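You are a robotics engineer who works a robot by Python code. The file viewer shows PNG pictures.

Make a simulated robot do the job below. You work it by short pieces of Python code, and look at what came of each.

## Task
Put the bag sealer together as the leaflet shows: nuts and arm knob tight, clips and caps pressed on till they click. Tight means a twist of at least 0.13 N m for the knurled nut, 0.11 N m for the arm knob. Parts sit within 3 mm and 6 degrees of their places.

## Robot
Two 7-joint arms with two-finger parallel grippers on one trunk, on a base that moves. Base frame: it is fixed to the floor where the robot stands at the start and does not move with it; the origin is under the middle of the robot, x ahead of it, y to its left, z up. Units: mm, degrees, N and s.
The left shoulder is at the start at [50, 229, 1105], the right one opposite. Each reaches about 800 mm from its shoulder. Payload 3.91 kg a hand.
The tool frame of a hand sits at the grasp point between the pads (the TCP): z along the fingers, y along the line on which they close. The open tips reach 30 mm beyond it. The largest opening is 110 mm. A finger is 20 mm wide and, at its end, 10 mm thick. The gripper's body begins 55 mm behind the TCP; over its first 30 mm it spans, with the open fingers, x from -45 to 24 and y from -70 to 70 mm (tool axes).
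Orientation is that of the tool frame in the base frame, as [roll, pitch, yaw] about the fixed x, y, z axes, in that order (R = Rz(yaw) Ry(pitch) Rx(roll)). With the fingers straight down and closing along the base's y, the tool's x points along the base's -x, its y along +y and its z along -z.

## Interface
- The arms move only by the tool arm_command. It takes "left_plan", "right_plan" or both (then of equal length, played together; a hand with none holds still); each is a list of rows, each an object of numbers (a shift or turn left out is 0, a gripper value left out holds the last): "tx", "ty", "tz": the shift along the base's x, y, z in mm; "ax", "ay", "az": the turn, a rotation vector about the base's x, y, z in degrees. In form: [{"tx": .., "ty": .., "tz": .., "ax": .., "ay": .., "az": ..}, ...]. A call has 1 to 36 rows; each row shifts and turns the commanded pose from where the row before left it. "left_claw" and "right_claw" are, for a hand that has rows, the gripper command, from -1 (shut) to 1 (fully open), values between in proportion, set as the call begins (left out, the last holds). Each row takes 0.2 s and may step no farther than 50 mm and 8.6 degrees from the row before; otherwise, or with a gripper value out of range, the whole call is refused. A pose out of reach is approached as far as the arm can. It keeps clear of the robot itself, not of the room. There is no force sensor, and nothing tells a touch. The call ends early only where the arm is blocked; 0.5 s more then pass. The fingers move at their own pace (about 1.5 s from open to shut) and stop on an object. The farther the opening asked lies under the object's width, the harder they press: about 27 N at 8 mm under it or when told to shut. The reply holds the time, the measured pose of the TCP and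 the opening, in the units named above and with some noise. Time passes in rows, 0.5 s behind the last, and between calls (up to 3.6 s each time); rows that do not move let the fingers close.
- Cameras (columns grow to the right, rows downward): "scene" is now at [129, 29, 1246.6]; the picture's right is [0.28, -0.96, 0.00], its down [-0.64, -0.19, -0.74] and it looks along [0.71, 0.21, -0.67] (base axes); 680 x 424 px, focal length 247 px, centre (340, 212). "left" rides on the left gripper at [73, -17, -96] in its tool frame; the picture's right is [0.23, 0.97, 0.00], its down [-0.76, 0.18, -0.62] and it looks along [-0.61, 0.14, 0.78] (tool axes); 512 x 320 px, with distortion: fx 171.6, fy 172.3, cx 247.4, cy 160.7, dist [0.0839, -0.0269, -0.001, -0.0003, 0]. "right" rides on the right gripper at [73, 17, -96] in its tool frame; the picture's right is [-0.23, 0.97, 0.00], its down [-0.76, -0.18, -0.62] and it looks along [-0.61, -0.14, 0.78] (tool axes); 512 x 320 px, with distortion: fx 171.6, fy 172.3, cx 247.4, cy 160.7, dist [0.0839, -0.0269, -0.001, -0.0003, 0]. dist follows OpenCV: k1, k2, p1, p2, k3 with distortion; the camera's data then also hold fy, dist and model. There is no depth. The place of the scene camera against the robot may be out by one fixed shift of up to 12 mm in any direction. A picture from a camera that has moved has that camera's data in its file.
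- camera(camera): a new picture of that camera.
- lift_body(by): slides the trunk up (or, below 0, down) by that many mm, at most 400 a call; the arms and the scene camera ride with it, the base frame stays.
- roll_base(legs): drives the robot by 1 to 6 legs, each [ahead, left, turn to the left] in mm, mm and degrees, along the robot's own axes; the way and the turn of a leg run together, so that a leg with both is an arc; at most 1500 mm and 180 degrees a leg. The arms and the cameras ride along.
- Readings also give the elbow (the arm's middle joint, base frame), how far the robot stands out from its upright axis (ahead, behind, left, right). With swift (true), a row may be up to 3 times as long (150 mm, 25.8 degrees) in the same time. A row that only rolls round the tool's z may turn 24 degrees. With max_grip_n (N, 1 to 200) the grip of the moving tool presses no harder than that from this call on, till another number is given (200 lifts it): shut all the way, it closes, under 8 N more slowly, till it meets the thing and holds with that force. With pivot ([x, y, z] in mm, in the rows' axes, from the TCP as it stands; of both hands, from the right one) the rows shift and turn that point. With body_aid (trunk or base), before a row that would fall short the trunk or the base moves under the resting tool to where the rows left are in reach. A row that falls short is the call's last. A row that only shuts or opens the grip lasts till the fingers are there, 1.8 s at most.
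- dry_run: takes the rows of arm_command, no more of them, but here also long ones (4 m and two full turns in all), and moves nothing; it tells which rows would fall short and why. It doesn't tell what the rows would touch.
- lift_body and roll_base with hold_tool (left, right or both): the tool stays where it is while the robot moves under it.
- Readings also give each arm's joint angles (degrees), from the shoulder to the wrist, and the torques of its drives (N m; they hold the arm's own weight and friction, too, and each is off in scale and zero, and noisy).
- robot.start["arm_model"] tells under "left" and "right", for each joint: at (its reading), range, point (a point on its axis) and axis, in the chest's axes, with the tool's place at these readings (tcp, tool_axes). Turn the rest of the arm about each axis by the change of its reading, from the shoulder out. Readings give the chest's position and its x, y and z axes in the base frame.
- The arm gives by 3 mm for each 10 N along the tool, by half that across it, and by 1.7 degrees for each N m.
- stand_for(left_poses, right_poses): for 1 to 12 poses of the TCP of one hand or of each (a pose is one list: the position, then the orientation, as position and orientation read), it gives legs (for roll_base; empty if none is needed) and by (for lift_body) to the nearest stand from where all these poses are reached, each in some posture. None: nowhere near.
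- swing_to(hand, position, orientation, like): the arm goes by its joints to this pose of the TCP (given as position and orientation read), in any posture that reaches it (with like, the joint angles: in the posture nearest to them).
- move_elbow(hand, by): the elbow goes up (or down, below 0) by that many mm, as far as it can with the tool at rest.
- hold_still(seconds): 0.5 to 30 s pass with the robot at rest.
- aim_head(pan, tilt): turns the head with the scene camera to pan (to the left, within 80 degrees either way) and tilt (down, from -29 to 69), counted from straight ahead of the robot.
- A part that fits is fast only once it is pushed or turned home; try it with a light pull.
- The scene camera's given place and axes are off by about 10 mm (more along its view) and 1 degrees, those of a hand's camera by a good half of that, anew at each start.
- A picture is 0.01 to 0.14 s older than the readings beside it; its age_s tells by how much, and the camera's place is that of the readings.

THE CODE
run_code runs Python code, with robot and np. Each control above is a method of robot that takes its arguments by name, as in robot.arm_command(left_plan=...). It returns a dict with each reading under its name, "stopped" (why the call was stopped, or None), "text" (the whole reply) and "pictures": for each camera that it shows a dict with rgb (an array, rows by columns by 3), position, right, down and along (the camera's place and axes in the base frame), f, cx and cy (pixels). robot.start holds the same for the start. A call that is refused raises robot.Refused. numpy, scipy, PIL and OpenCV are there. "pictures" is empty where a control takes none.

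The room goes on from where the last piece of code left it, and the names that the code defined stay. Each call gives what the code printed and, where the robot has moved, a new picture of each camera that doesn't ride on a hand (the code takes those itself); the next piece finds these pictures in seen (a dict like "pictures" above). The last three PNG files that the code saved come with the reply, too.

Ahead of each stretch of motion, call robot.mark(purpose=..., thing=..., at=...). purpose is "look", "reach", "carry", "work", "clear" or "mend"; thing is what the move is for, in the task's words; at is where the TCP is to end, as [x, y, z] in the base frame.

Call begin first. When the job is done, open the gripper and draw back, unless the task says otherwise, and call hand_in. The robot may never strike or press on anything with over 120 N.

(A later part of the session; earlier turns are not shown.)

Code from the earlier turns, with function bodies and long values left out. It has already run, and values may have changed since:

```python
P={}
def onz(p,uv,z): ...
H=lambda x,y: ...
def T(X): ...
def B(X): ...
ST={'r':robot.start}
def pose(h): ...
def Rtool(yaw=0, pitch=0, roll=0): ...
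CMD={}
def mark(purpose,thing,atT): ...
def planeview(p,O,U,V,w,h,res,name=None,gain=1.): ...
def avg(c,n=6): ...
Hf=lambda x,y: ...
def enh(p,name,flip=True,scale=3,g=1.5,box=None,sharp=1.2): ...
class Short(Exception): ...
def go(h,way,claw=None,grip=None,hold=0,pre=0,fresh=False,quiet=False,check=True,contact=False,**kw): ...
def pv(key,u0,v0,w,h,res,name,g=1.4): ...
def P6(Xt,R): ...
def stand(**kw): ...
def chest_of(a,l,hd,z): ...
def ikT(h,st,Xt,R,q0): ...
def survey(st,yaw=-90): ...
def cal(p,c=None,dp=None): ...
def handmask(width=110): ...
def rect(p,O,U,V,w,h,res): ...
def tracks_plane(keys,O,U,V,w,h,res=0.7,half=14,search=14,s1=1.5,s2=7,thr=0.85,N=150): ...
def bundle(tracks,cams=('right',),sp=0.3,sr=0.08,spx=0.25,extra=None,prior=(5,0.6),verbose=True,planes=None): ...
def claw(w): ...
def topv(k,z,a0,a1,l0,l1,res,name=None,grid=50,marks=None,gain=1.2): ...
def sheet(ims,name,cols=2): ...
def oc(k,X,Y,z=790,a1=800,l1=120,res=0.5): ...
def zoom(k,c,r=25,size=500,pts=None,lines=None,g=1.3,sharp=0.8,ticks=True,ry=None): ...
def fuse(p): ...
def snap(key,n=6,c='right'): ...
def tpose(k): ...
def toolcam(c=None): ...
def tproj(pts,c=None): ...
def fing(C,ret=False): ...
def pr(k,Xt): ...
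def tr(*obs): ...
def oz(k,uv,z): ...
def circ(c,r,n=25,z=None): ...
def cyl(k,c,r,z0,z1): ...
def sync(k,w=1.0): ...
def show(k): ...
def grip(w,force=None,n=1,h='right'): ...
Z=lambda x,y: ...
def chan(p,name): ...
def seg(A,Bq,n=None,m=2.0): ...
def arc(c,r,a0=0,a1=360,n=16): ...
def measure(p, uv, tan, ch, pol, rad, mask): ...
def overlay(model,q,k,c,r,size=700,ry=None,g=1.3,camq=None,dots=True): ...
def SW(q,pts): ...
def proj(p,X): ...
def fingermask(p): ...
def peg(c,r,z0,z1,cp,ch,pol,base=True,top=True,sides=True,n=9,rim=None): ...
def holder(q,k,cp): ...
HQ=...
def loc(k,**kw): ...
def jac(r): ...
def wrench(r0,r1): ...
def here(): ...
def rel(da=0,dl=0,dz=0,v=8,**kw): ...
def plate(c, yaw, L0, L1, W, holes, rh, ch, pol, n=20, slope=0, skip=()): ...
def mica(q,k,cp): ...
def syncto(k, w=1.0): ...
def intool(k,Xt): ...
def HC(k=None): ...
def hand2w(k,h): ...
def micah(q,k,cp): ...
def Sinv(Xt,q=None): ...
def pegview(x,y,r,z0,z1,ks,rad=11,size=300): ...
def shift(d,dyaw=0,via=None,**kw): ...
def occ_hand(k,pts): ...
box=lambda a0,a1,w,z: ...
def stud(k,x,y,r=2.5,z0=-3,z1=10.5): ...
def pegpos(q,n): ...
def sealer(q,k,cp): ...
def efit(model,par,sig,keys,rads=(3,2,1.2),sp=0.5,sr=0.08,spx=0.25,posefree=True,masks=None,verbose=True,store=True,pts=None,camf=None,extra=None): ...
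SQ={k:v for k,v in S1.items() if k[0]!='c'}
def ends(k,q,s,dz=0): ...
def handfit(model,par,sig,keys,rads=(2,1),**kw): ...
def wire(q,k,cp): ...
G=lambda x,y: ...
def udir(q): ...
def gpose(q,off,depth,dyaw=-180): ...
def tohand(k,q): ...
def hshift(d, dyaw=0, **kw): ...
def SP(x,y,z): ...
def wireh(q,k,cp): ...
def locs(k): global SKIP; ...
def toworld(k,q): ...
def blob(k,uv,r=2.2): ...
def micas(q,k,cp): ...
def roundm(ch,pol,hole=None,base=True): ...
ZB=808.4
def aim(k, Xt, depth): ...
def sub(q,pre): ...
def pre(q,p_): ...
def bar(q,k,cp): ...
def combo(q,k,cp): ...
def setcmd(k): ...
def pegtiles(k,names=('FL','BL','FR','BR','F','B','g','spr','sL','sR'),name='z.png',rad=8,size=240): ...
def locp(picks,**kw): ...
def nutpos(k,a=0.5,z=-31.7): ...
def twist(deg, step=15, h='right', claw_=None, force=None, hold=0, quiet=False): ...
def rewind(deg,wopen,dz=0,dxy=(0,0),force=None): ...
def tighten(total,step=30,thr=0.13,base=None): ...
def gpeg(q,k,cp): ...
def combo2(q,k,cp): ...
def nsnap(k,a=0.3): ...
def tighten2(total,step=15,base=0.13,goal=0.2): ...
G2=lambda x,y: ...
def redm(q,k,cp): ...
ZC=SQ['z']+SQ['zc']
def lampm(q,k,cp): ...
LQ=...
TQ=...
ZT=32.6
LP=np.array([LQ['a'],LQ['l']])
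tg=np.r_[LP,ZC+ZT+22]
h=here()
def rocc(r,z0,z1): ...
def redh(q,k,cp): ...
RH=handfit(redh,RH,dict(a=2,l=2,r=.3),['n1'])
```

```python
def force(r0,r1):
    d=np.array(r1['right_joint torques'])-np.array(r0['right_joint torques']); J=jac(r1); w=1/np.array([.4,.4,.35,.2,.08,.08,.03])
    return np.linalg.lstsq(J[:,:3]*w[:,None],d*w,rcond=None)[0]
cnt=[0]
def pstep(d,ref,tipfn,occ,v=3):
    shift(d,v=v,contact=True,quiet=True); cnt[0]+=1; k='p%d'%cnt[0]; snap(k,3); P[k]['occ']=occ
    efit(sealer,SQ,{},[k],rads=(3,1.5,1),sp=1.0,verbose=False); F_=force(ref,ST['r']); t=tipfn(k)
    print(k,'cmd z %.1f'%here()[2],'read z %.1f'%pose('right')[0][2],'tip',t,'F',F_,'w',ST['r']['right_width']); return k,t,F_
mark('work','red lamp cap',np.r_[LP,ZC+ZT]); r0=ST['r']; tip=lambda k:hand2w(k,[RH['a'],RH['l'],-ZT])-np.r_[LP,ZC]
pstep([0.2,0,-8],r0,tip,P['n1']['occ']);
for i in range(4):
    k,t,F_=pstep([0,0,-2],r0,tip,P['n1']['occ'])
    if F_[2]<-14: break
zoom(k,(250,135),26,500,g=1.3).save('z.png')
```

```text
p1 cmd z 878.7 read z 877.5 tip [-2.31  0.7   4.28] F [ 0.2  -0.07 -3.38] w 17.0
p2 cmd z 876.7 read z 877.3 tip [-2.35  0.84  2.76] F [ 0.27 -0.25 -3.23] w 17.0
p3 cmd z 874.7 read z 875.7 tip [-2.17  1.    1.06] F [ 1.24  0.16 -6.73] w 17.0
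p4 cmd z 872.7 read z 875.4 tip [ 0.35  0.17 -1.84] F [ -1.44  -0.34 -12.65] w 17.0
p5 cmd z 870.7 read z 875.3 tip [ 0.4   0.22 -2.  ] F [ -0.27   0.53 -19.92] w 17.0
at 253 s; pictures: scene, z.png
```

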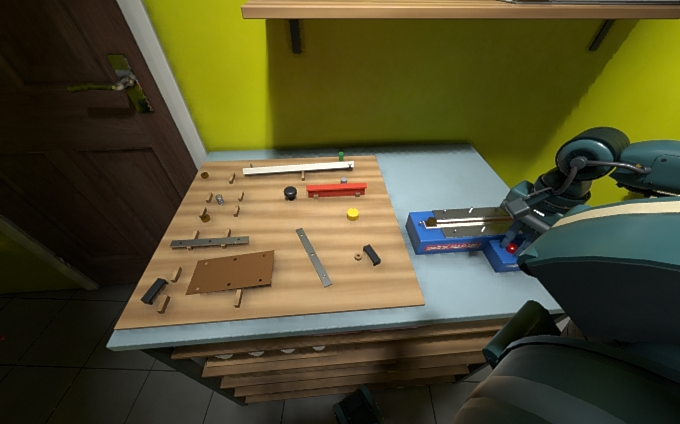

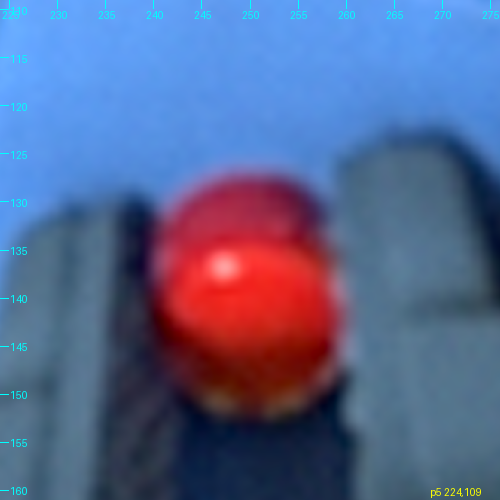

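```python
pstep([0,0,5.8],r0,tip,P['n1']['occ']);
sheet([zoom(k,(250,120),50,500,g=1.3) for k in('p5','p6')],'z.png')
```

```text
p6 cmd z 876.5 read z 875.4 tip [-1.66  0.74  0.26] F [-4.67 -1.11  6.81] w 17.0
at 254 s; pictures: scene, z.png
```

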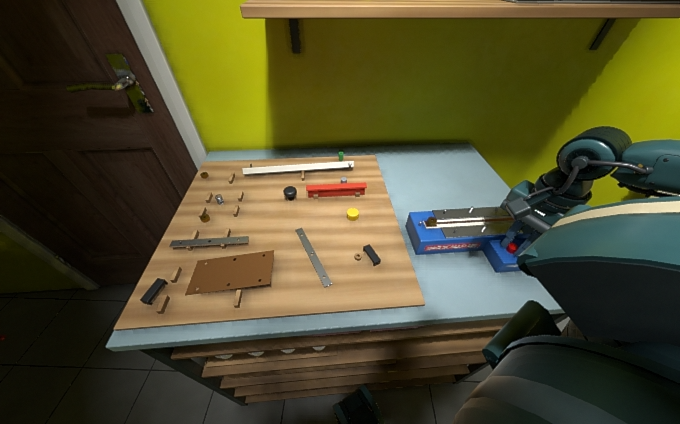

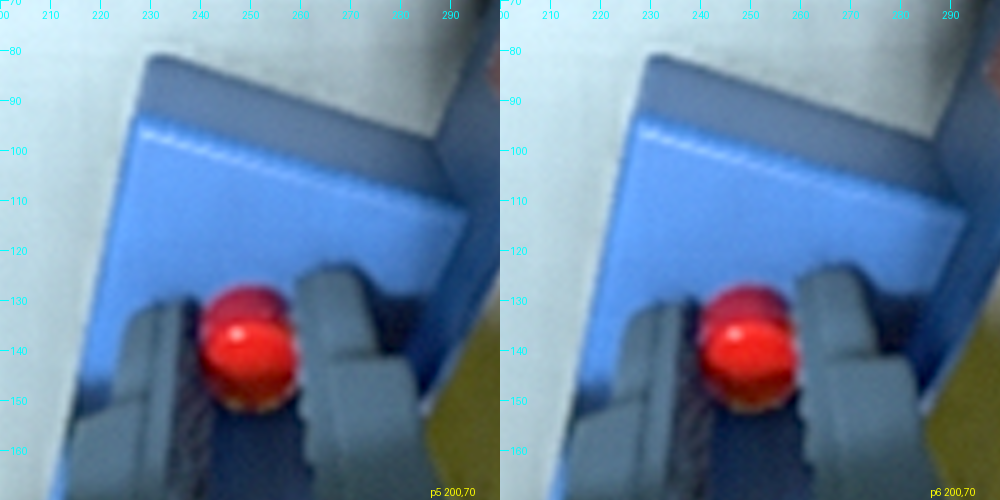

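```python
mark('clear','red lamp cap',np.r_[LP,915])
go('right',[(CMD['right'][0]+B([0,0,-1]),None)],claw=claw(26),v=2,hold=1,contact=True,quiet=True)
yk=tr(('m1',G2(502,730)),('d2',H(972,497)),('a2',H(1143,280)))
mark('reach','yellow timer knob',[yk[0],yk[1],842])
h=here()
go('right',[(B(h+[0,0,45]),None,20),(B([610,-230,925]),Rtool(-85)),(B([yk[0],yk[1],875]),Rtool(-90),20)],blend=25,v=45,claw=claw(42),hold=1); snap('o1'); show('o1')
def yelm(q,k,cp):
    c=(q['a'],q['l']); th=np.degrees(np.arctan2(cp[1]-c[1],cp[0]-c[0]))
    return [(arc([c[0],c[1],q['z0']],q['r'],th-70,th+70,9),'b',-1),(arc([c[0],c[1],q['z1']],q['r'],th+90,th+270,14),'b',-1),(arc([c[0],c[1],q['z1']],q['r'],th-70,th+70,9),'g',1)]
YQ=efit(yelm,dict(a=yk[0],l=yk[1],r=14.5,z0=ZB+0.3,z1=yk[2]),dict(a=3,l=3,r=1,z1=3,z0=0.5),['o1','m1','d2','a2'],rads=(3,1.5,1))
sheet([overlay(yelm,YQ,k,pr(k,[YQ['a'],YQ['l'],818])[0],r_,600,g=1.5) for k,r_ in(('o1',30),('a2',30))],'z.png'); show('o1')
```

```text
[ 659.97 -125.78  823.47] [1.1, 1.6, 1.8]
rows 17 err T [0.35 0.19 1.2 ] rot [ 0.1 -0.2  0.1]
right T [ 660.32 -125.59  876.2 ] zdir [ 0.  0. -1.] yaw -89.9 w 42.0 q [73.4, 62.9, -76.3, 103.0, -97.6, 90.4, -20.3]
t 258.8 base [108.11 -76.74] 30.7 chest z 1105.8 stopped None
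o1 TCP [ 659.95 -125.74  875.74] zdir [  0.17   0.14 -57.3 ] yaw -89.92 w 42.0 ('cmd-diff', array([-0.02,  0.04,  0.74]))
a=661.76(0.34) l=-126.37(0.35) r=14.50(0.07) z0=808.29(0.39) z1=823.81(0.39)
  o1 19 med 0.14 in 0.95 [ 0.32 -0.5   0.15 -0.03 -0.02  0.01]
  m1 16 med 0.29 in 0.75 [-0.3   0.13  0.11 -0.01  0.03 -0.03]
  d2 10 med 0.11 in 0.90 [ 0.12  0.39  0.34  0.04 -0.03  0.01]
  a2 22 med 0.20 in 0.77 [-0.19 -0.03 -0.2   0.    0.02 -0.  ]
o1 TCP [ 660.08 -126.38  875.94] zdir [  0.18   0.11 -57.3 ] yaw -89.91 w 42.0 ('cmd-diff', array([ 0.11, -0.6 ,  0.94]))
at 259 s; pictures: scene, z.png
```

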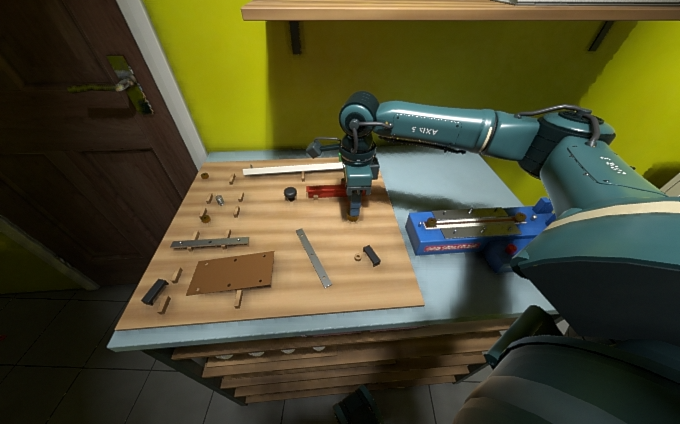

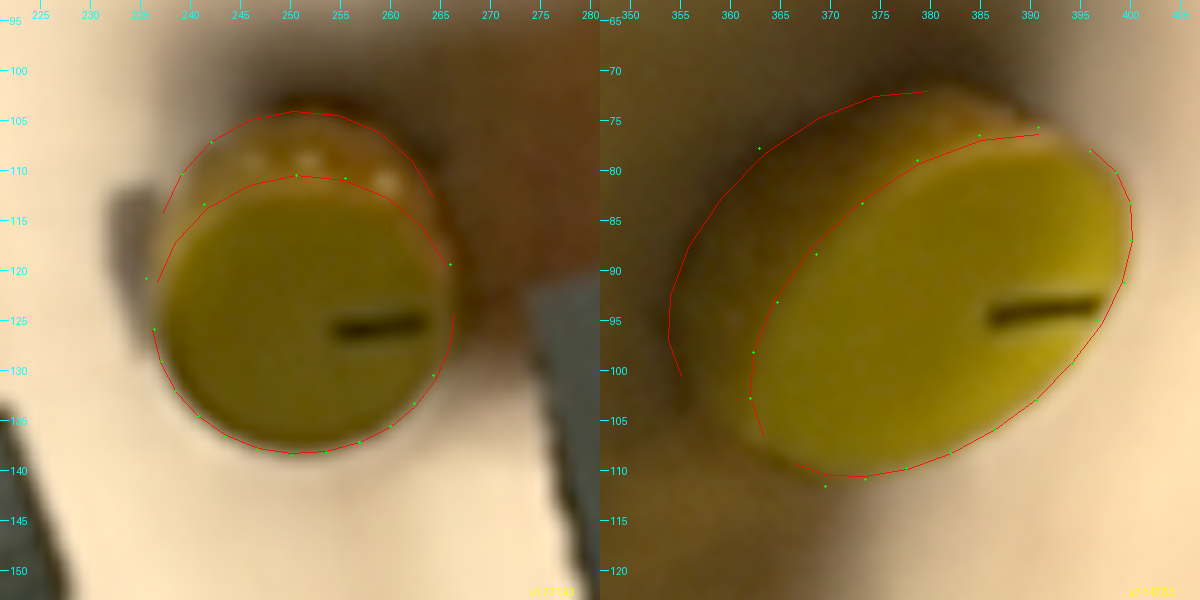

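```python
a_,b_=oz('o1',(254.3,126.1),825),oz('o1',(263.6,124.9),825); print(a_,b_,np.degrees(np.arctan2(*(b_-a_)[1::-1])))
d=aim('o1',[YQ['a'],YQ['l'],ZB],33.5); shift(d+[0,0,-0.5],via=[d[0],d[1],d[2]/3],v=10,blend=4); snap('o2')
Y2=efit(yelm,YQ,dict(a=.3,l=.3),['o2'],rads=(2.5,1.5,1),sp=1.0); it=intool('o2',[Y2['a'],Y2['l'],ZB]); print('in tool',it)
if np.hypot(*it[:2])<2.5:
    grip(0,200); snap('o3')
    sheet([overlay(yelm,Y2,'o2',(250,140),30,600,g=1.5),zoom('o3',(250,140),30,600,g=1.5)],'z.png')
```

```text
[ 664.46 -127.25  825.  ] [ 673.33 -128.05  825.  ] -5.130366876890968
rows 6 err T [0.26 0.16 0.14] rot [ 0.2 -0.2  0.1]
right T [ 661.8  -125.68  840.6 ] zdir [ 0.  0. -1.] yaw -89.9 w 42.0 q [69.8, 62.2, -77.8, 101.5, -100.4, 86.0, -20.9]
t 260.3 base [108.11 -76.74] 30.7 chest z 1105.8 stopped None
a=661.72(0.29) l=-126.32(0.29)
  o2 18 med 0.12 in 1.00 [ 0.62 -0.42  0.24  0.   -0.    0.  ]
in tool [-0.07 -0.09 32.23]
w 28.6 t 261.1 tq [12.36, 2.77, 8.95, -0.48, 0.06, 0.02, 0.14] None
at 261 s; pictures: scene, z.png
```

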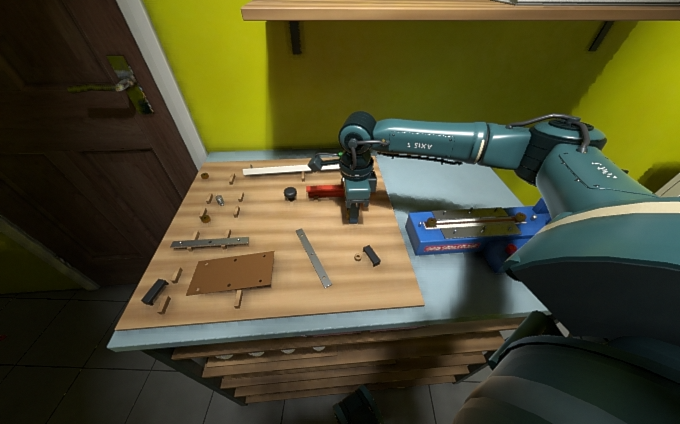

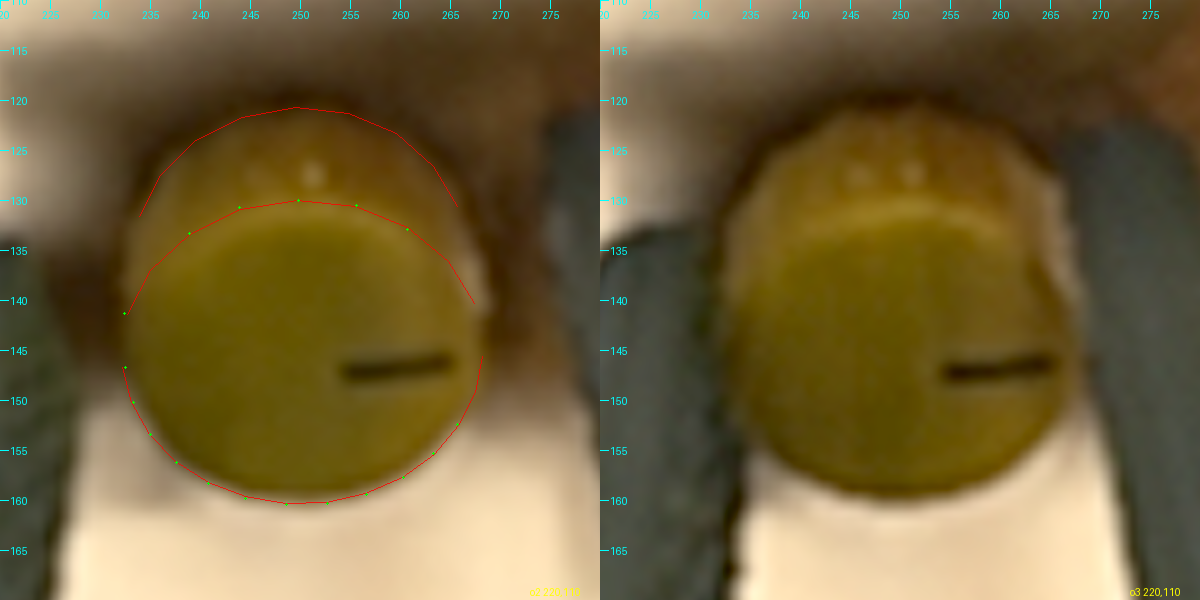

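```python
grip(34); shift([0,0,7.5],v=4,quiet=True); grip(0,200); snap('o4')
Y2=efit(yelm,YQ,dict(a=.3,l=.3),['o4'],rads=(2.5,1.5,1),sp=1.0); it=intool('o4',[Y2['a'],Y2['l'],ZB]); print('in tool',it)
ZT=it[2]; TP=np.array([TQ['a'],TQ['l']]); tg=np.r_[TP,ZC+ZT+42]
mark('carry','yellow timer knob',np.r_[TP,ZC+ZT])
h=here()
go('right',[(B(h+[0,0,40]),None,18),(B([590,-290,940]),Rtool(-87)),(B(tg+[0,15,18]),Rtool(-84)),(B(tg),None,10)],blend=20,v=45,w=8,hold=1); snap('q1')
P['q1']['occ']=rocc(14.5,-ZT,-ZT+17); loc('q1',sp=1.0)
def yelh(q,k,cp): return peg((q['a'],q['l']),q['r'],q['z0'],q['z1'],cp,'yel',1,n=12)
YH=handfit(yelh,dict(a=-it[0],l=0,r=14.5,z0=-ZT,z1=-ZT+15.5),dict(a=2,l=2,r=.3),['q1'])
print('knob',hand2w('q1',[YH['a'],YH['l'],-ZT])-np.r_[TP,ZC])
sheet([zoom('q1',(250,122),30,600,g=1.3,lines=cyl('q1',TP,2.4,842,852)+[proj(HC(),B(circ([YH['a'],YH['l']],YH['r'],z=z))) for z in(YH['z0'],YH['z1'])]),overlay(sealer,SQ,'q1',(280,110),110,600)],'z.png')
```

```text
w 33.8 t 261.7 tq [12.08, 2.53, 8.93, -0.67, 0.06, 0.01, 0.12] None
w 27.5 t 263.4 tq [12.05, 2.47, 9.05, -0.73, 0.03, -0.04, 0.11] None
a=661.70(0.29) l=-126.27(0.29)
  o4 13 med 0.05 in 0.92 [ 1.06 -0.74 -0.24 -0.   -0.01  0.01]
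in tool [ 0.25 -0.22 40.55]
rows 17 err T [ 0.32  1.24 -0.01] rot [ 0.14 -0.39 -0.  ]
right T [ 519.32 -531.46  924.6 ] zdir [ 0.01  0.   -1.  ] yaw -84.0 w 27.5 q [80.7, 134.0, -86.3, 111.3, -85.0, 84.4, -88.3]
t 267.0 base [108.11 -76.74] 30.7 chest z 1105.4 stopped None
  q1 34 med 0.06 in 1.00 [ 1.07  0.86 -1.57  0.01 -0.01 -0.05]
q1 TCP [ 519.64 -531.91  923.22] zdir [  0.38   0.19 -57.3 ] yaw -84.04 w 27.5 ('cmd-diff', array([ 0.64,  0.8 , -1.39]))
a=-0.49(0.08) l=-0.05(0.12) r=14.09(0.07)
  q1 17 med 0.11 in 1.00 
knob [ 0.81  1.41 40.61]
at 267 s; pictures: scene, z.png
```

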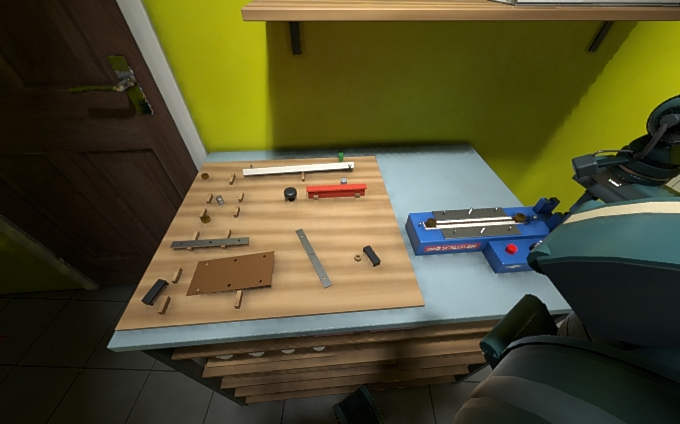

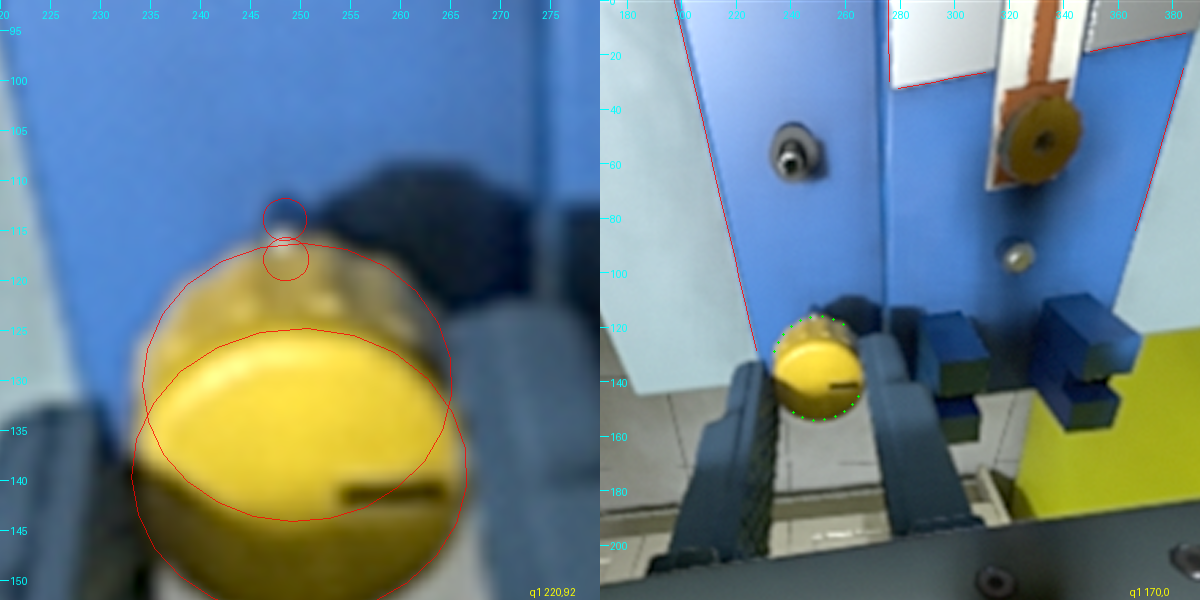

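```python
def hz(uv,z): return T(onz(HC(),uv,z))
a_,b_=hz((254.2,141.3),-23.5),hz((264.2,141.0),-23.5); ang=np.degrees(np.arctan2(*(b_-a_)[1::-1])); print(a_,b_,'mark in hand',ang,'mark in world',ang-84.04)
ks=['i1','i2','i3','i4','i5','i6','q1']; c=np.r_[TP,851]
sheet([zoom(k,pr(k,c)[0],8,256,lines=cyl(k,TP,2.4,842,852),sharp=1) for k in ks],'z.png',7)
```

```text
[  0.38   3.37 -23.5 ] [  1.99  11.53 -23.5 ] mark in hand 78.8661170945201 mark in world -5.1738829054799
at 267 s; pictures: z.png
```

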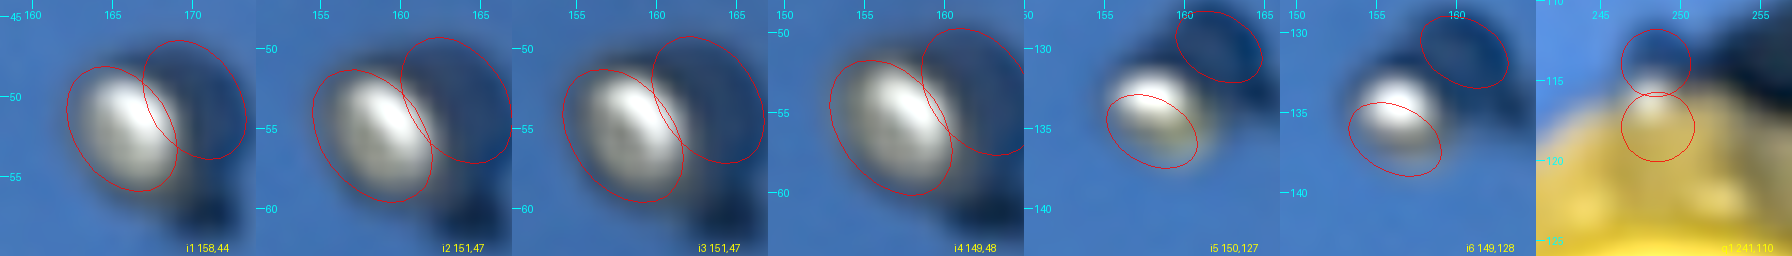

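```python
X_=tr(('i1',(165.8,52.8)),('i2',(158.7,55.8)),('i5',(158.5,135.6)),('i6',(156.5,136.3)))
def cpeg(q,k,cp):
    c=(q['a'],q['l']); th=np.degrees(np.arctan2(cp[1]-c[1],cp[0]-c[0]))
    return peg(c,q['r'],q['z0'],q['z1'],cp,'b',-1,top=False)+[(arc([c[0],c[1],q['z1']],q['r'],th+95,th+265,9),'b',-1)]
T2=efit(cpeg,dict(a=X_[0],l=X_[1],r=3,z0=842.3,z1=849),dict(a=1,l=1,r=.1,z0=.5,z1=2),['i1','i2','i4','i5','i6'],posefree=False,rads=(1.5,1))
sheet([zoom(k,pr(k,c)[0],8,256,lines=cyl(k,[T2['a'],T2['l']],T2['r'],T2['z0'],T2['z1']),sharp=1) for k in ks],'z.png',7)
```

```text
[ 519.26 -532.79  851.63] [0.2, 0.1, 0.3, 0.4]
a=519.22(0.03) l=-532.82(0.11) r=2.89(0.04) z0=842.21(0.23) z1=851.08(0.25)
  i1 22 med 0.22 in 0.91 
  i2 21 med 0.11 in 0.95 
  i4 21 med 0.11 in 1.00 
  i5 17 med 0.36 in 0.71 
  i6 17 med 0.36 in 0.65
at 267 s; pictures: z.png
```

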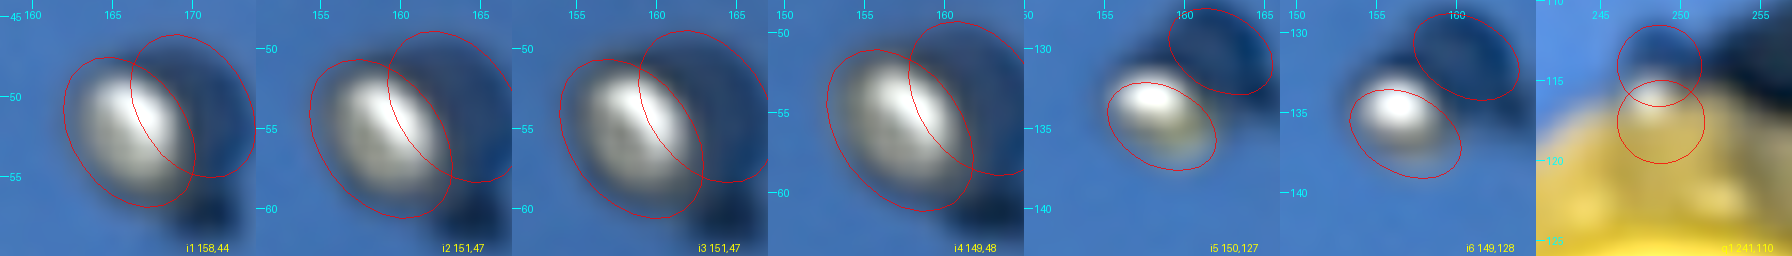

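```python
TP=np.array([519.2,-532.75]); tip=lambda k:hand2w(k,[YH['a'],YH['l'],-ZT])-np.r_[TP,ZC]
shift([-0.6,-1.45,-27],dyaw=5.7,via=[-0.6,-1.45,-14],v=8,blend=4,hold=1); snap('q2'); P['q2']['occ']=P['q1']['occ']; loc('q2',sp=1.0); print(tip('q2'))
overlay(sealer,SQ,'q2',(280,100),110,700,ry=100).save('z.png')
```

```text
rows 6 err T [1.24 1.14 0.09] rot [ 0.16 -0.27  0.1 ]
right T [ 519.64 -533.01  897.7 ] zdir [ 0.  0. -1.] yaw -78.2 w 27.5 q [81.2, 133.5, -90.8, 110.9, -86.7, 80.8, -94.2]
t 268.5 base [108.11 -76.74] 30.7 chest z 1103.3 stopped None
  q2 32 med 0.06 in 1.00 [ 0.48  0.25 -1.13  0.    0.02 -0.07]
q2 TCP [ 519.7  -533.36  896.6 ] zdir [  0.3    0.23 -57.3 ] yaw -78.24 w 27.5 ('cmd-diff', array([ 1.3 ,  0.8 , -1.01]))
[ 0.57  0.02 13.99]
at 268 s; pictures: scene, z.png
```

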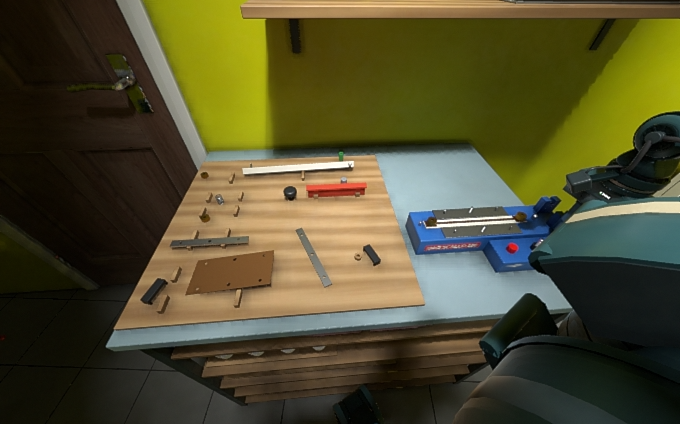

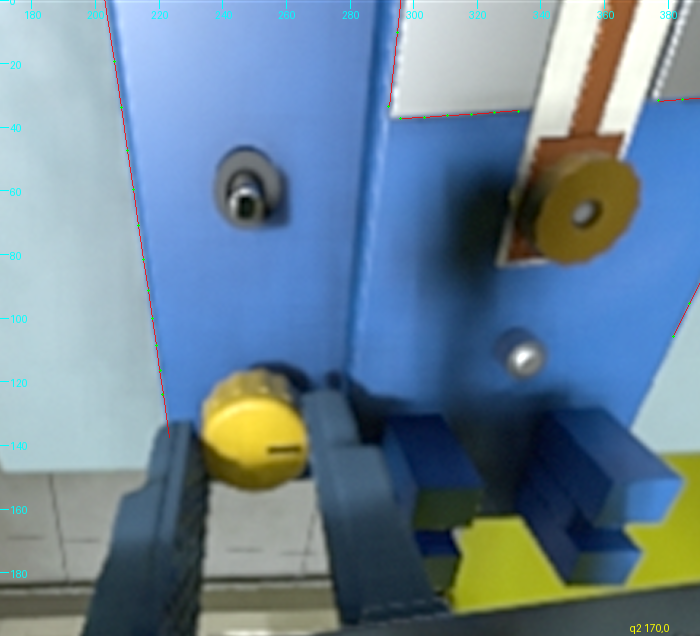

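```python
mark('work','yellow timer knob',np.r_[TP,ZC+ZT]); r0=ST['r']; oc_=P['q1']['occ']
shift([-0.7,0,-2],v=2,quiet=True,contact=True)
k,t,F_=pstep([0,0,-7],r0,tip,oc_)
while F_[2]>-18 and here()[2]>872:
    if t[2]>5 and F_[2]<-7: break
    k,t,F_=pstep([0,0,-3],r0,tip,oc_)
zoom(k,(250,135),30,500,g=1.3).save('z.png')
```

```text
p7 cmd z 888.6 read z 888.7 tip [ 0.25 -1.35  5.43] F [-0.67  0.04  1.42] w 27.5
p8 cmd z 885.6 read z 886.7 tip [-0.3  -0.42  2.38] F [-0.43  0.02 -0.26] w 27.5
p9 cmd z 882.6 read z 883.3 tip [-0.33 -0.67 -0.83] F [-0.17 -0.04  0.6 ] w 27.5
p10 cmd z 879.6 read z 881.9 tip [-0.28 -0.52 -2.69] F [ 0.8   0.01 -4.02] w 27.5
p11 cmd z 876.6 read z 881.9 tip [-0.27 -0.51 -2.63] F [  1.28   0.01 -16.41] w 27.5
p12 cmd z 873.6 read z 881.9 tip [-0.22 -0.54 -2.59] F [  2.41   0.25 -25.99] w 27.5
at 274 s; pictures: scene, z.png
```

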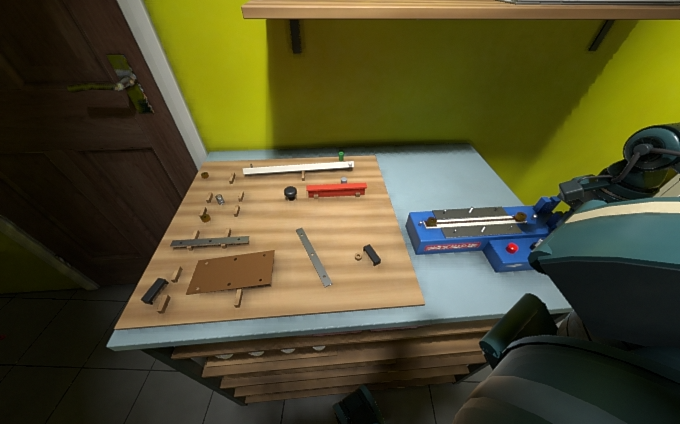

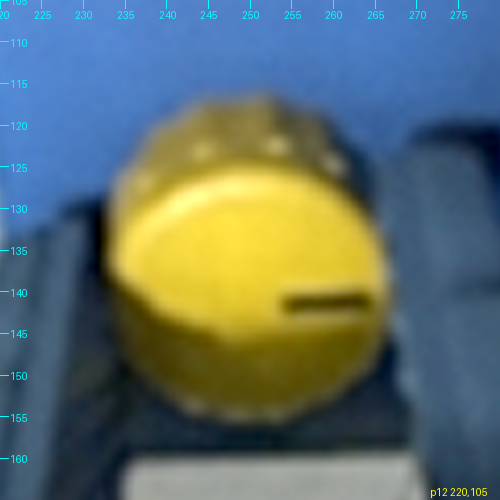

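```python
pstep([0,0,9.3],r0,tip,oc_);
```

```text
p13 cmd z 882.9 read z 881.9 tip [-0.24 -0.57 -2.58] F [-1.81  0.23 10.11] w 27.5
at 275 s; pictures: scene
```

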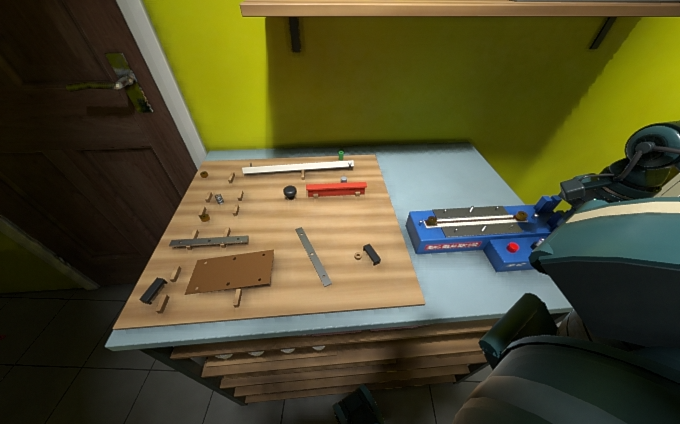

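```python
mark('clear','yellow timer knob',np.r_[TP,935])
go('right',[(CMD['right'][0],None)],claw=claw(32.5),v=2,hold=1,contact=True,quiet=True)
gc=tr(('s6',(343.3,179.0)),('m1',G2(832,657)),('left',H(565,489)))
mark('reach','grey fuse cap',[gc[0],gc[1],850])
h=here()
go('right',[(B(h+[-2,0,45]),None,20),(B([640,-300,935]),Rtool(-45)),(B([gc[0]-15,gc[1]-8,905]),Rtool(-12)),(B([gc[0],gc[1],890]),Rtool(-10),15)],blend=22,v=45,hold=1); snap('r1'); show('r1')
enh(P['r1'],'r.png',False,6,g=1.4,box=(160,40,360,200))
```

```text
[ 781.76 -113.67  832.19] [1.2, 1.0, 0.8]
rows 18 err T [0.15 0.68 0.3 ] rot [0.13 0.18 0.2 ]
right T [ 781.91 -113.    890.3 ] zdir [-0.  0. -1.] yaw -9.8 w 32.5 q [79.7, 48.0, -76.2, 66.8, -98.5, 92.9, -121.9]
t 279.5 base [108.11 -76.74] 30.7 chest z 1103.3 stopped None
r1 TCP [ 782.41 -112.57  890.05] zdir [ -0.21   0.14 -57.3 ] yaw -9.80 w 32.5 ('cmd-diff', array([0.65, 1.1 , 0.05]))
at 280 s; pictures: scene, r.png
```

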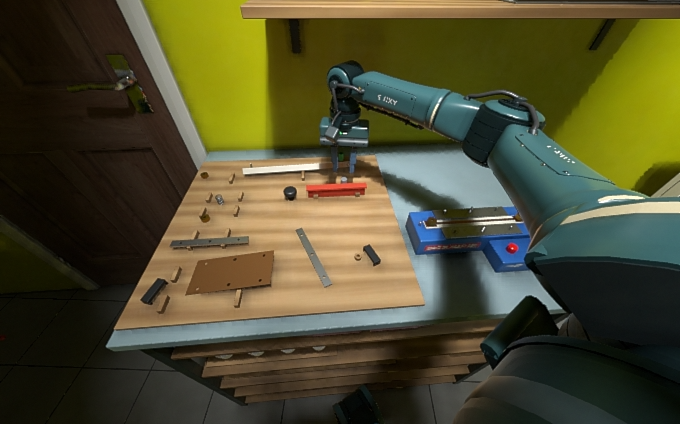

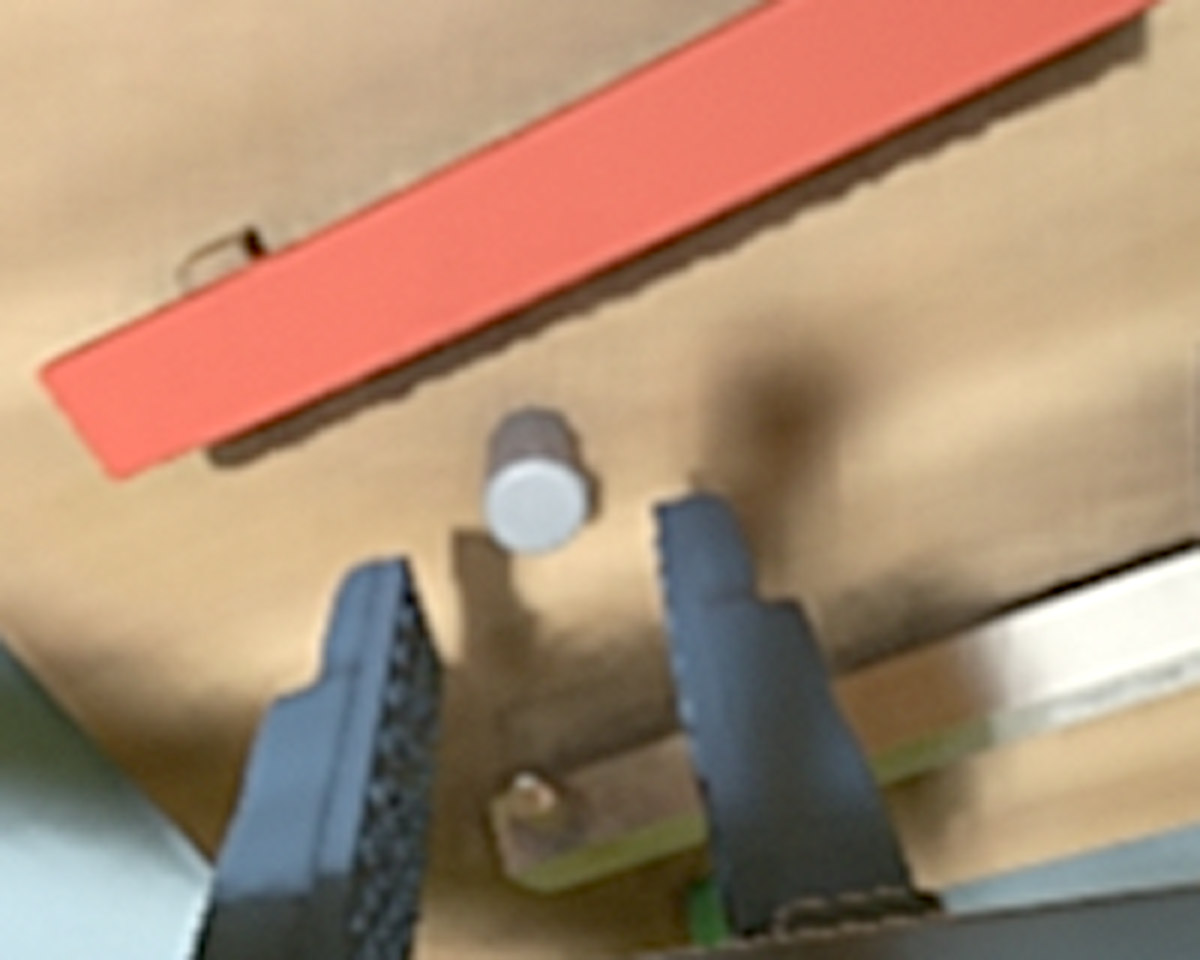

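```python
def greym(q,k,cp): return peg((q['a'],q['l']),q['r'],q['z0'],q['z1'],cp,'blue',1,n=10,rim=('b',1))
GQ=efit(greym,dict(a=gc[0],l=gc[1],r=8,z0=ZB+.3,z1=831),dict(a=3,l=3,r=1,z1=4,z0=.5),['r1','m1'],rads=(3,1.5,1))
d=aim('r1',[GQ['a'],GQ['l'],ZB],40); shift(d,via=[d[0],d[1],d[2]/3],v=12,blend=4,claw=claw(26)); snap('r2')
G3=efit(greym,GQ,dict(a=.3,l=.3,r=.1,z1=.5),['r2'],rads=(2.5,1.5,1),sp=1.0); it=intool('r2',[G3['a'],G3['l'],ZB]); print('in tool',it)
ims=[overlay(greym,G3,'r2',(250,138),25,300,g=1.5,dots=False)]
if np.hypot(*it[:2])<2.5: grip(0,200); snap('r3'); ims.append(zoom('r3',(250,138),25,300))
fc=[518.5,-478,872]
ims+=[zoom(k,pr(k,[518.5,-478,864])[0],15,300,lines=cyl(k,fc,3,854,872)+[pr(k,circ([518.6,-477.8,853.5],7))]) for k in('i1','i5','q1','q2')]
sheet(ims,'z.png',6)
```

```text
a=783.72(0.45) l=-114.39(0.49) r=8.40(0.07) z0=808.88(0.46) z1=830.80(0.49)
  r1 36 med 0.10 in 0.97 [-0.07 -0.21 -0.05 -0.01  0.01 -0.01]
  m1 16 med 0.07 in 1.00 [ 0.01  0.2  -0.13  0.02 -0.    0.01]
rows 6 err T [ 0.19 -0.04 -0.31] rot [0.13 0.18 0.2 ]
right T [ 783.58 -115.45  848.1 ] zdir [-0.  0. -1.] yaw -9.8 w 25.7 q [75.7, 47.4, -77.1, 65.0, -99.5, 88.0, -123.0]
t 281.0 base [108.11 -76.74] 30.7 chest z 1103.3 stopped None
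a=783.66(0.29) l=-114.41(0.29) r=8.46(0.06) z1=831.11(0.26)
  r2 35 med 0.10 in 0.91 [ 0.59  0.51 -0.27  0.01 -0.    0.  ]
in tool [ 0.72  0.38 39.55]
w 16.3 t 281.8 tq [16.01, 1.9, 7.83, -0.65, 0.03, 0.03, 0.11] None
at 282 s; pictures: scene, z.png
```

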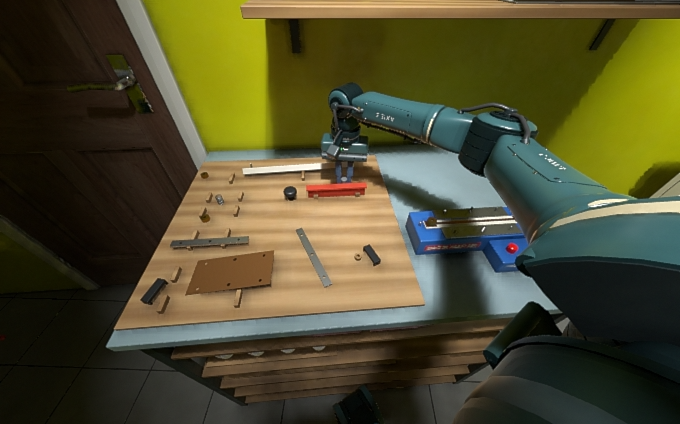

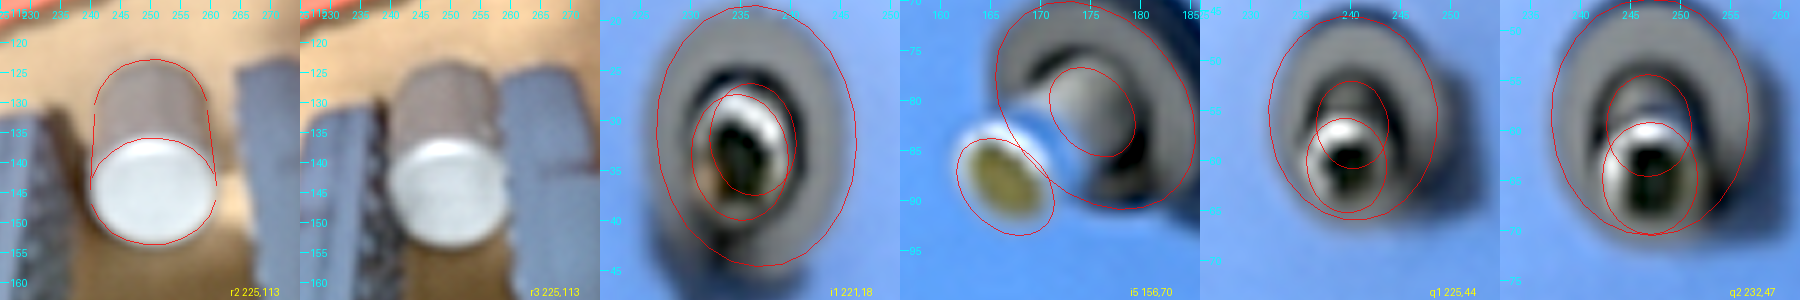

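```python
ZT=39.6; FP=np.array([518.5,-478.0]); tg=np.r_[FP,872+ZT+16]
mark('carry','grey fuse cap',np.r_[FP,853.5+ZT])
h=here()
go('right',[(B(h+[0,0,50]),None,18),(B([650,-260,940]),Rtool(-45)),(B(tg+[0,15,15]),Rtool(-85)),(B(tg),None,10)],blend=20,v=45,w=8,hold=1); snap('t1')
oc_=rocc(8.4,-ZT,-ZT+22.5); P['t1']['occ']=oc_; loc('t1',sp=1.0)
def greyh(q,k,cp): return peg((q['a'],q['l']),q['r'],q['z0'],q['z1'],cp,'blue',-1,n=10)
GH=handfit(greyh,dict(a=-.7,l=0,r=8.4,z0=-ZT,z1=-ZT+22.5),dict(a=.5,l=.3,r=.2),['t1'])
tip=lambda k:hand2w(k,[GH['a'],GH['l'],-ZT])-np.r_[FP,853.5]; print(tip('t1'))
sheet([zoom('t1',(250,125),26,600,g=1.3,lines=cyl('t1',FP,3,854,872)+[pr('t1',circ([518.6,-477.8,853.5],7))]+[proj(HC(),B(circ([GH['a'],GH['l']],GH['r'],z=z))) for z in(GH['z0'],GH['z1'])]),overlay(sealer,SQ,'t1',(280,110),110,600)],'z.png')
```

```text
rows 18 err T [ 0.08 -0.46  0.  ] rot [-0.1  -0.01  0.  ]
right T [ 518.58 -478.46  927.6 ] zdir [ 0. -0. -1.] yaw -85.0 w 16.3 q [80.5, 132.1, -83.6, 120.1, -85.0, 86.2, -76.4]
t 285.5 base [108.11 -76.74] 30.7 chest z 1102.0 stopped None
  t1 48 med 0.06 in 0.98 [ 1.93  1.   -1.29  0.01 -0.04 -0.07]
t1 TCP [ 520.32 -478.19  926.09] zdir [  0.1  -0.1 -57.3] yaw -84.97 w 16.3 ('cmd-diff', array([ 1.82, -0.19, -1.51]))
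a=-1.17(0.23) l=0.21(0.16) r=8.44(0.17)
  t1 7 med 0.15 in 0.86 
[ 1.99  0.93 32.99]
at 286 s; pictures: scene, z.png
```

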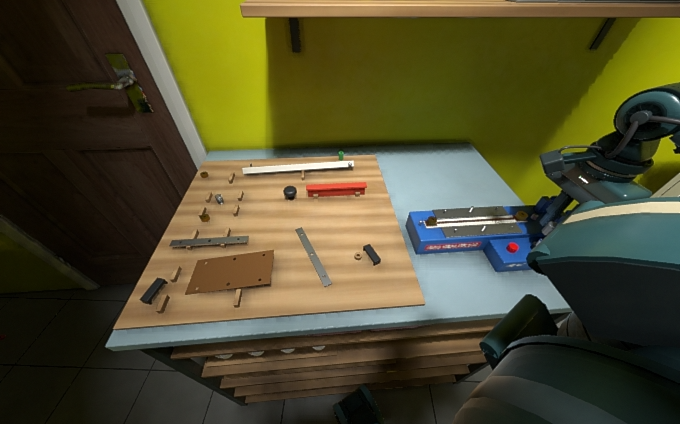

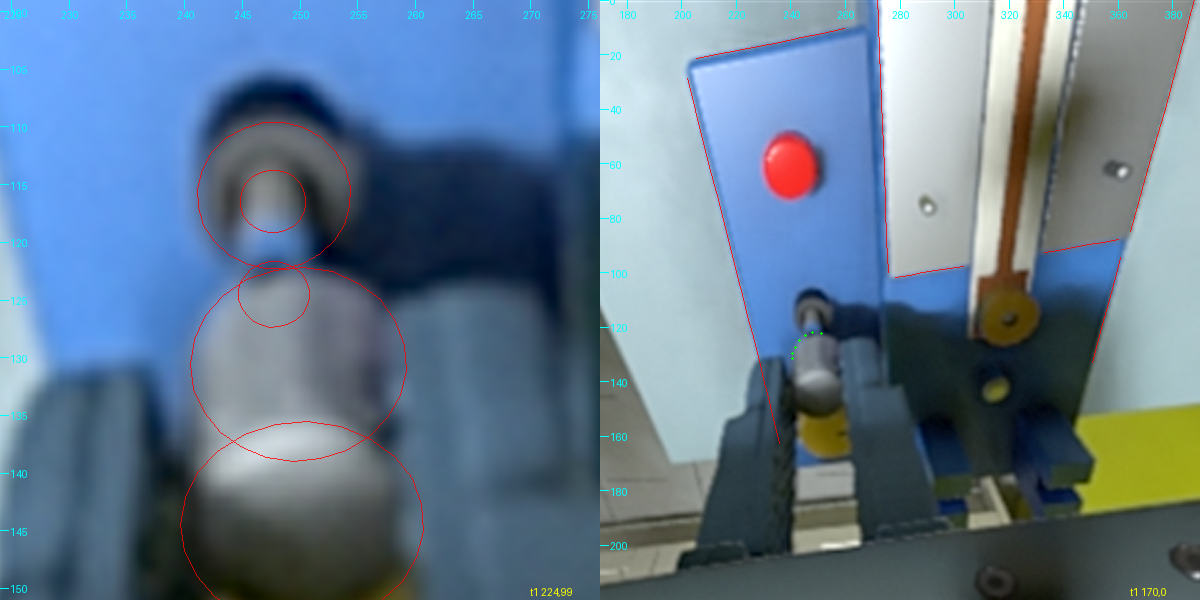

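```python
import inspect
print(here(),ST['r'].keys())
print(tip('t1'))
```

```text
[ 518.5 -478.   927.6] dict_keys(['stopped', 'text', 'time', 'left_position', 'left_orientation', 'left_width', 'left_joint angles', 'left_joint torques', 'left_elbow', 'right_position', 'right_orientation', 'right_width', 'right_joint angles', 'right_joint torques', 'right_elbow', "right joints allow a turn about the tool's z of", 'trunk travel left (down, up)', 'robot x, y, heading', 'stands out', 'chest position', 'chest axes', 'head pan, tilt', 'pictures'])
[ 1.99  0.93 32.99]
at 286 s; pictures: none, as the robot has not moved
```

```python
mark('carry','grey fuse cap',[516.5,-478.8,893])
shift([-2.0,-0.8,-11],via=[-2,-0.8,-4],v=4,blend=2,hold=1)
snap('t2'); P['t2']['occ']=oc_; loc('t2'); print(tip('t2'))
```

```text
rows 6 err T [ 0.4  -0.03 -1.  ] rot [-0.1  -0.01  0.  ]
right T [ 516.9  -478.83  915.6 ] zdir [ 0. -0. -1.] yaw -85.0 w 16.3 q [80.4, 132.4, -85.7, 120.4, -86.0, 84.3, -76.4]
t 286.9 base [108.11 -76.74] 30.7 chest z 1102.0 stopped None
  t2 49 med 0.06 in 0.96 [ 0.98  0.7  -0.4   0.04 -0.09 -0.02]
t2 TCP [ 518.35 -478.89  916.  ] zdir [  0.13  -0.13 -57.3 ] yaw -84.97 w 16.3 ('cmd-diff', array([ 1.85, -0.09, -0.6 ]))
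[ 0.05  0.2  22.9 ]
at 287 s; pictures: scene
```

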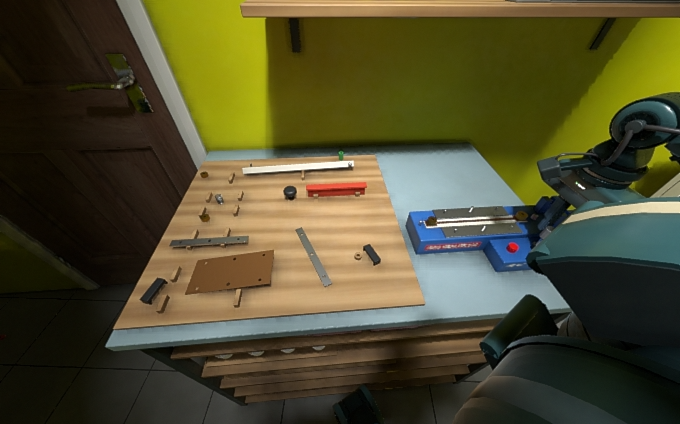

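```python
mark('work','grey fuse cap',[516.5,-478.8,892])
r0=ST['r']
k,t,F_=pstep([0,0,-12],r0,tip,oc_,v=3)
```

```text
p14 cmd z 904.6 read z 905.0 tip [-0.08  0.12 10.88] F [-0.05  0.31  0.28] w 16.3
at 288 s; pictures: scene
```

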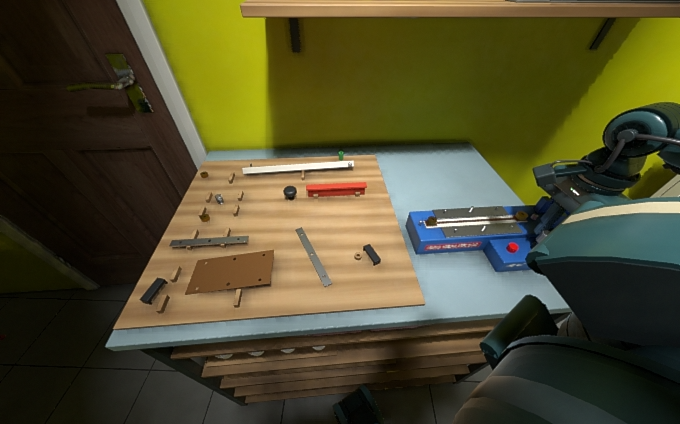

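```python
k,t,F_=pstep([0,0,-8],r0,tip,oc_,v=2.5)
if F_[2]**2<36: k,t,F_=pstep([0,0,-5],r0,tip,oc_,v=2)
show(k)
```

```text
p15 cmd z 896.6 read z 897.5 tip [-0.1   0.09  3.35] F [0.02 0.18 0.08] w 16.3
p16 cmd z 891.6 read z 891.4 tip [-0.08 -0.23 -1.53] F [ 0.05  1.04 -4.36] w 16.3
p16 TCP [ 518.31 -479.28  891.58] zdir [  0.02  -0.19 -57.3 ] yaw -84.99 w 16.3 ('cmd-diff', array([ 1.81, -0.48, -0.02]))
at 291 s; pictures: scene
```

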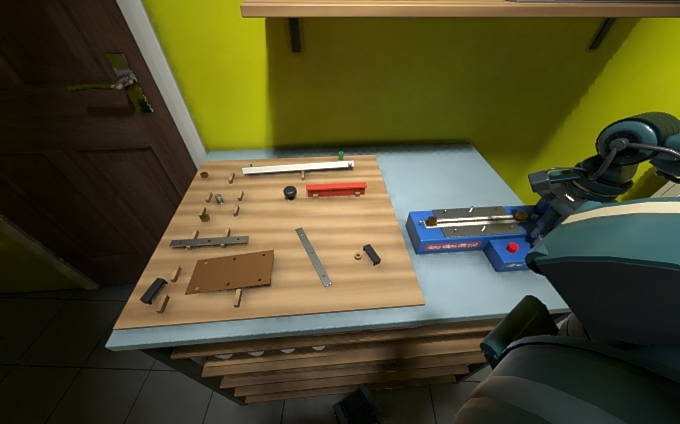

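```python
k,t,F_=pstep([0,0,-5],r0,tip,oc_,v=1.7)
enh(k,'a.png',False,3) if False else None
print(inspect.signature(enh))
```

```text
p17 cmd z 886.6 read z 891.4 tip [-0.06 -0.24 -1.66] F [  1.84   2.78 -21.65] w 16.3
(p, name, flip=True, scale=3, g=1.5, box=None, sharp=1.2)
at 292 s; pictures: scene
```

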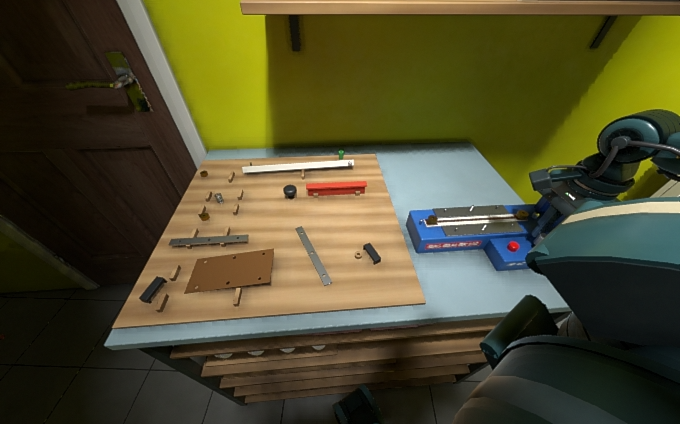

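```python
k,t,F_=pstep([0,0,6.6],r0,tip,oc_,v=2.2)
enh(P[k],'a.png',False,3)
```

```text
p18 cmd z 893.2 read z 891.4 tip [-0.07 -0.28 -1.59] F [-1.04  0.59  6.18] w 16.3
at 293 s; pictures: scene, a.png
```

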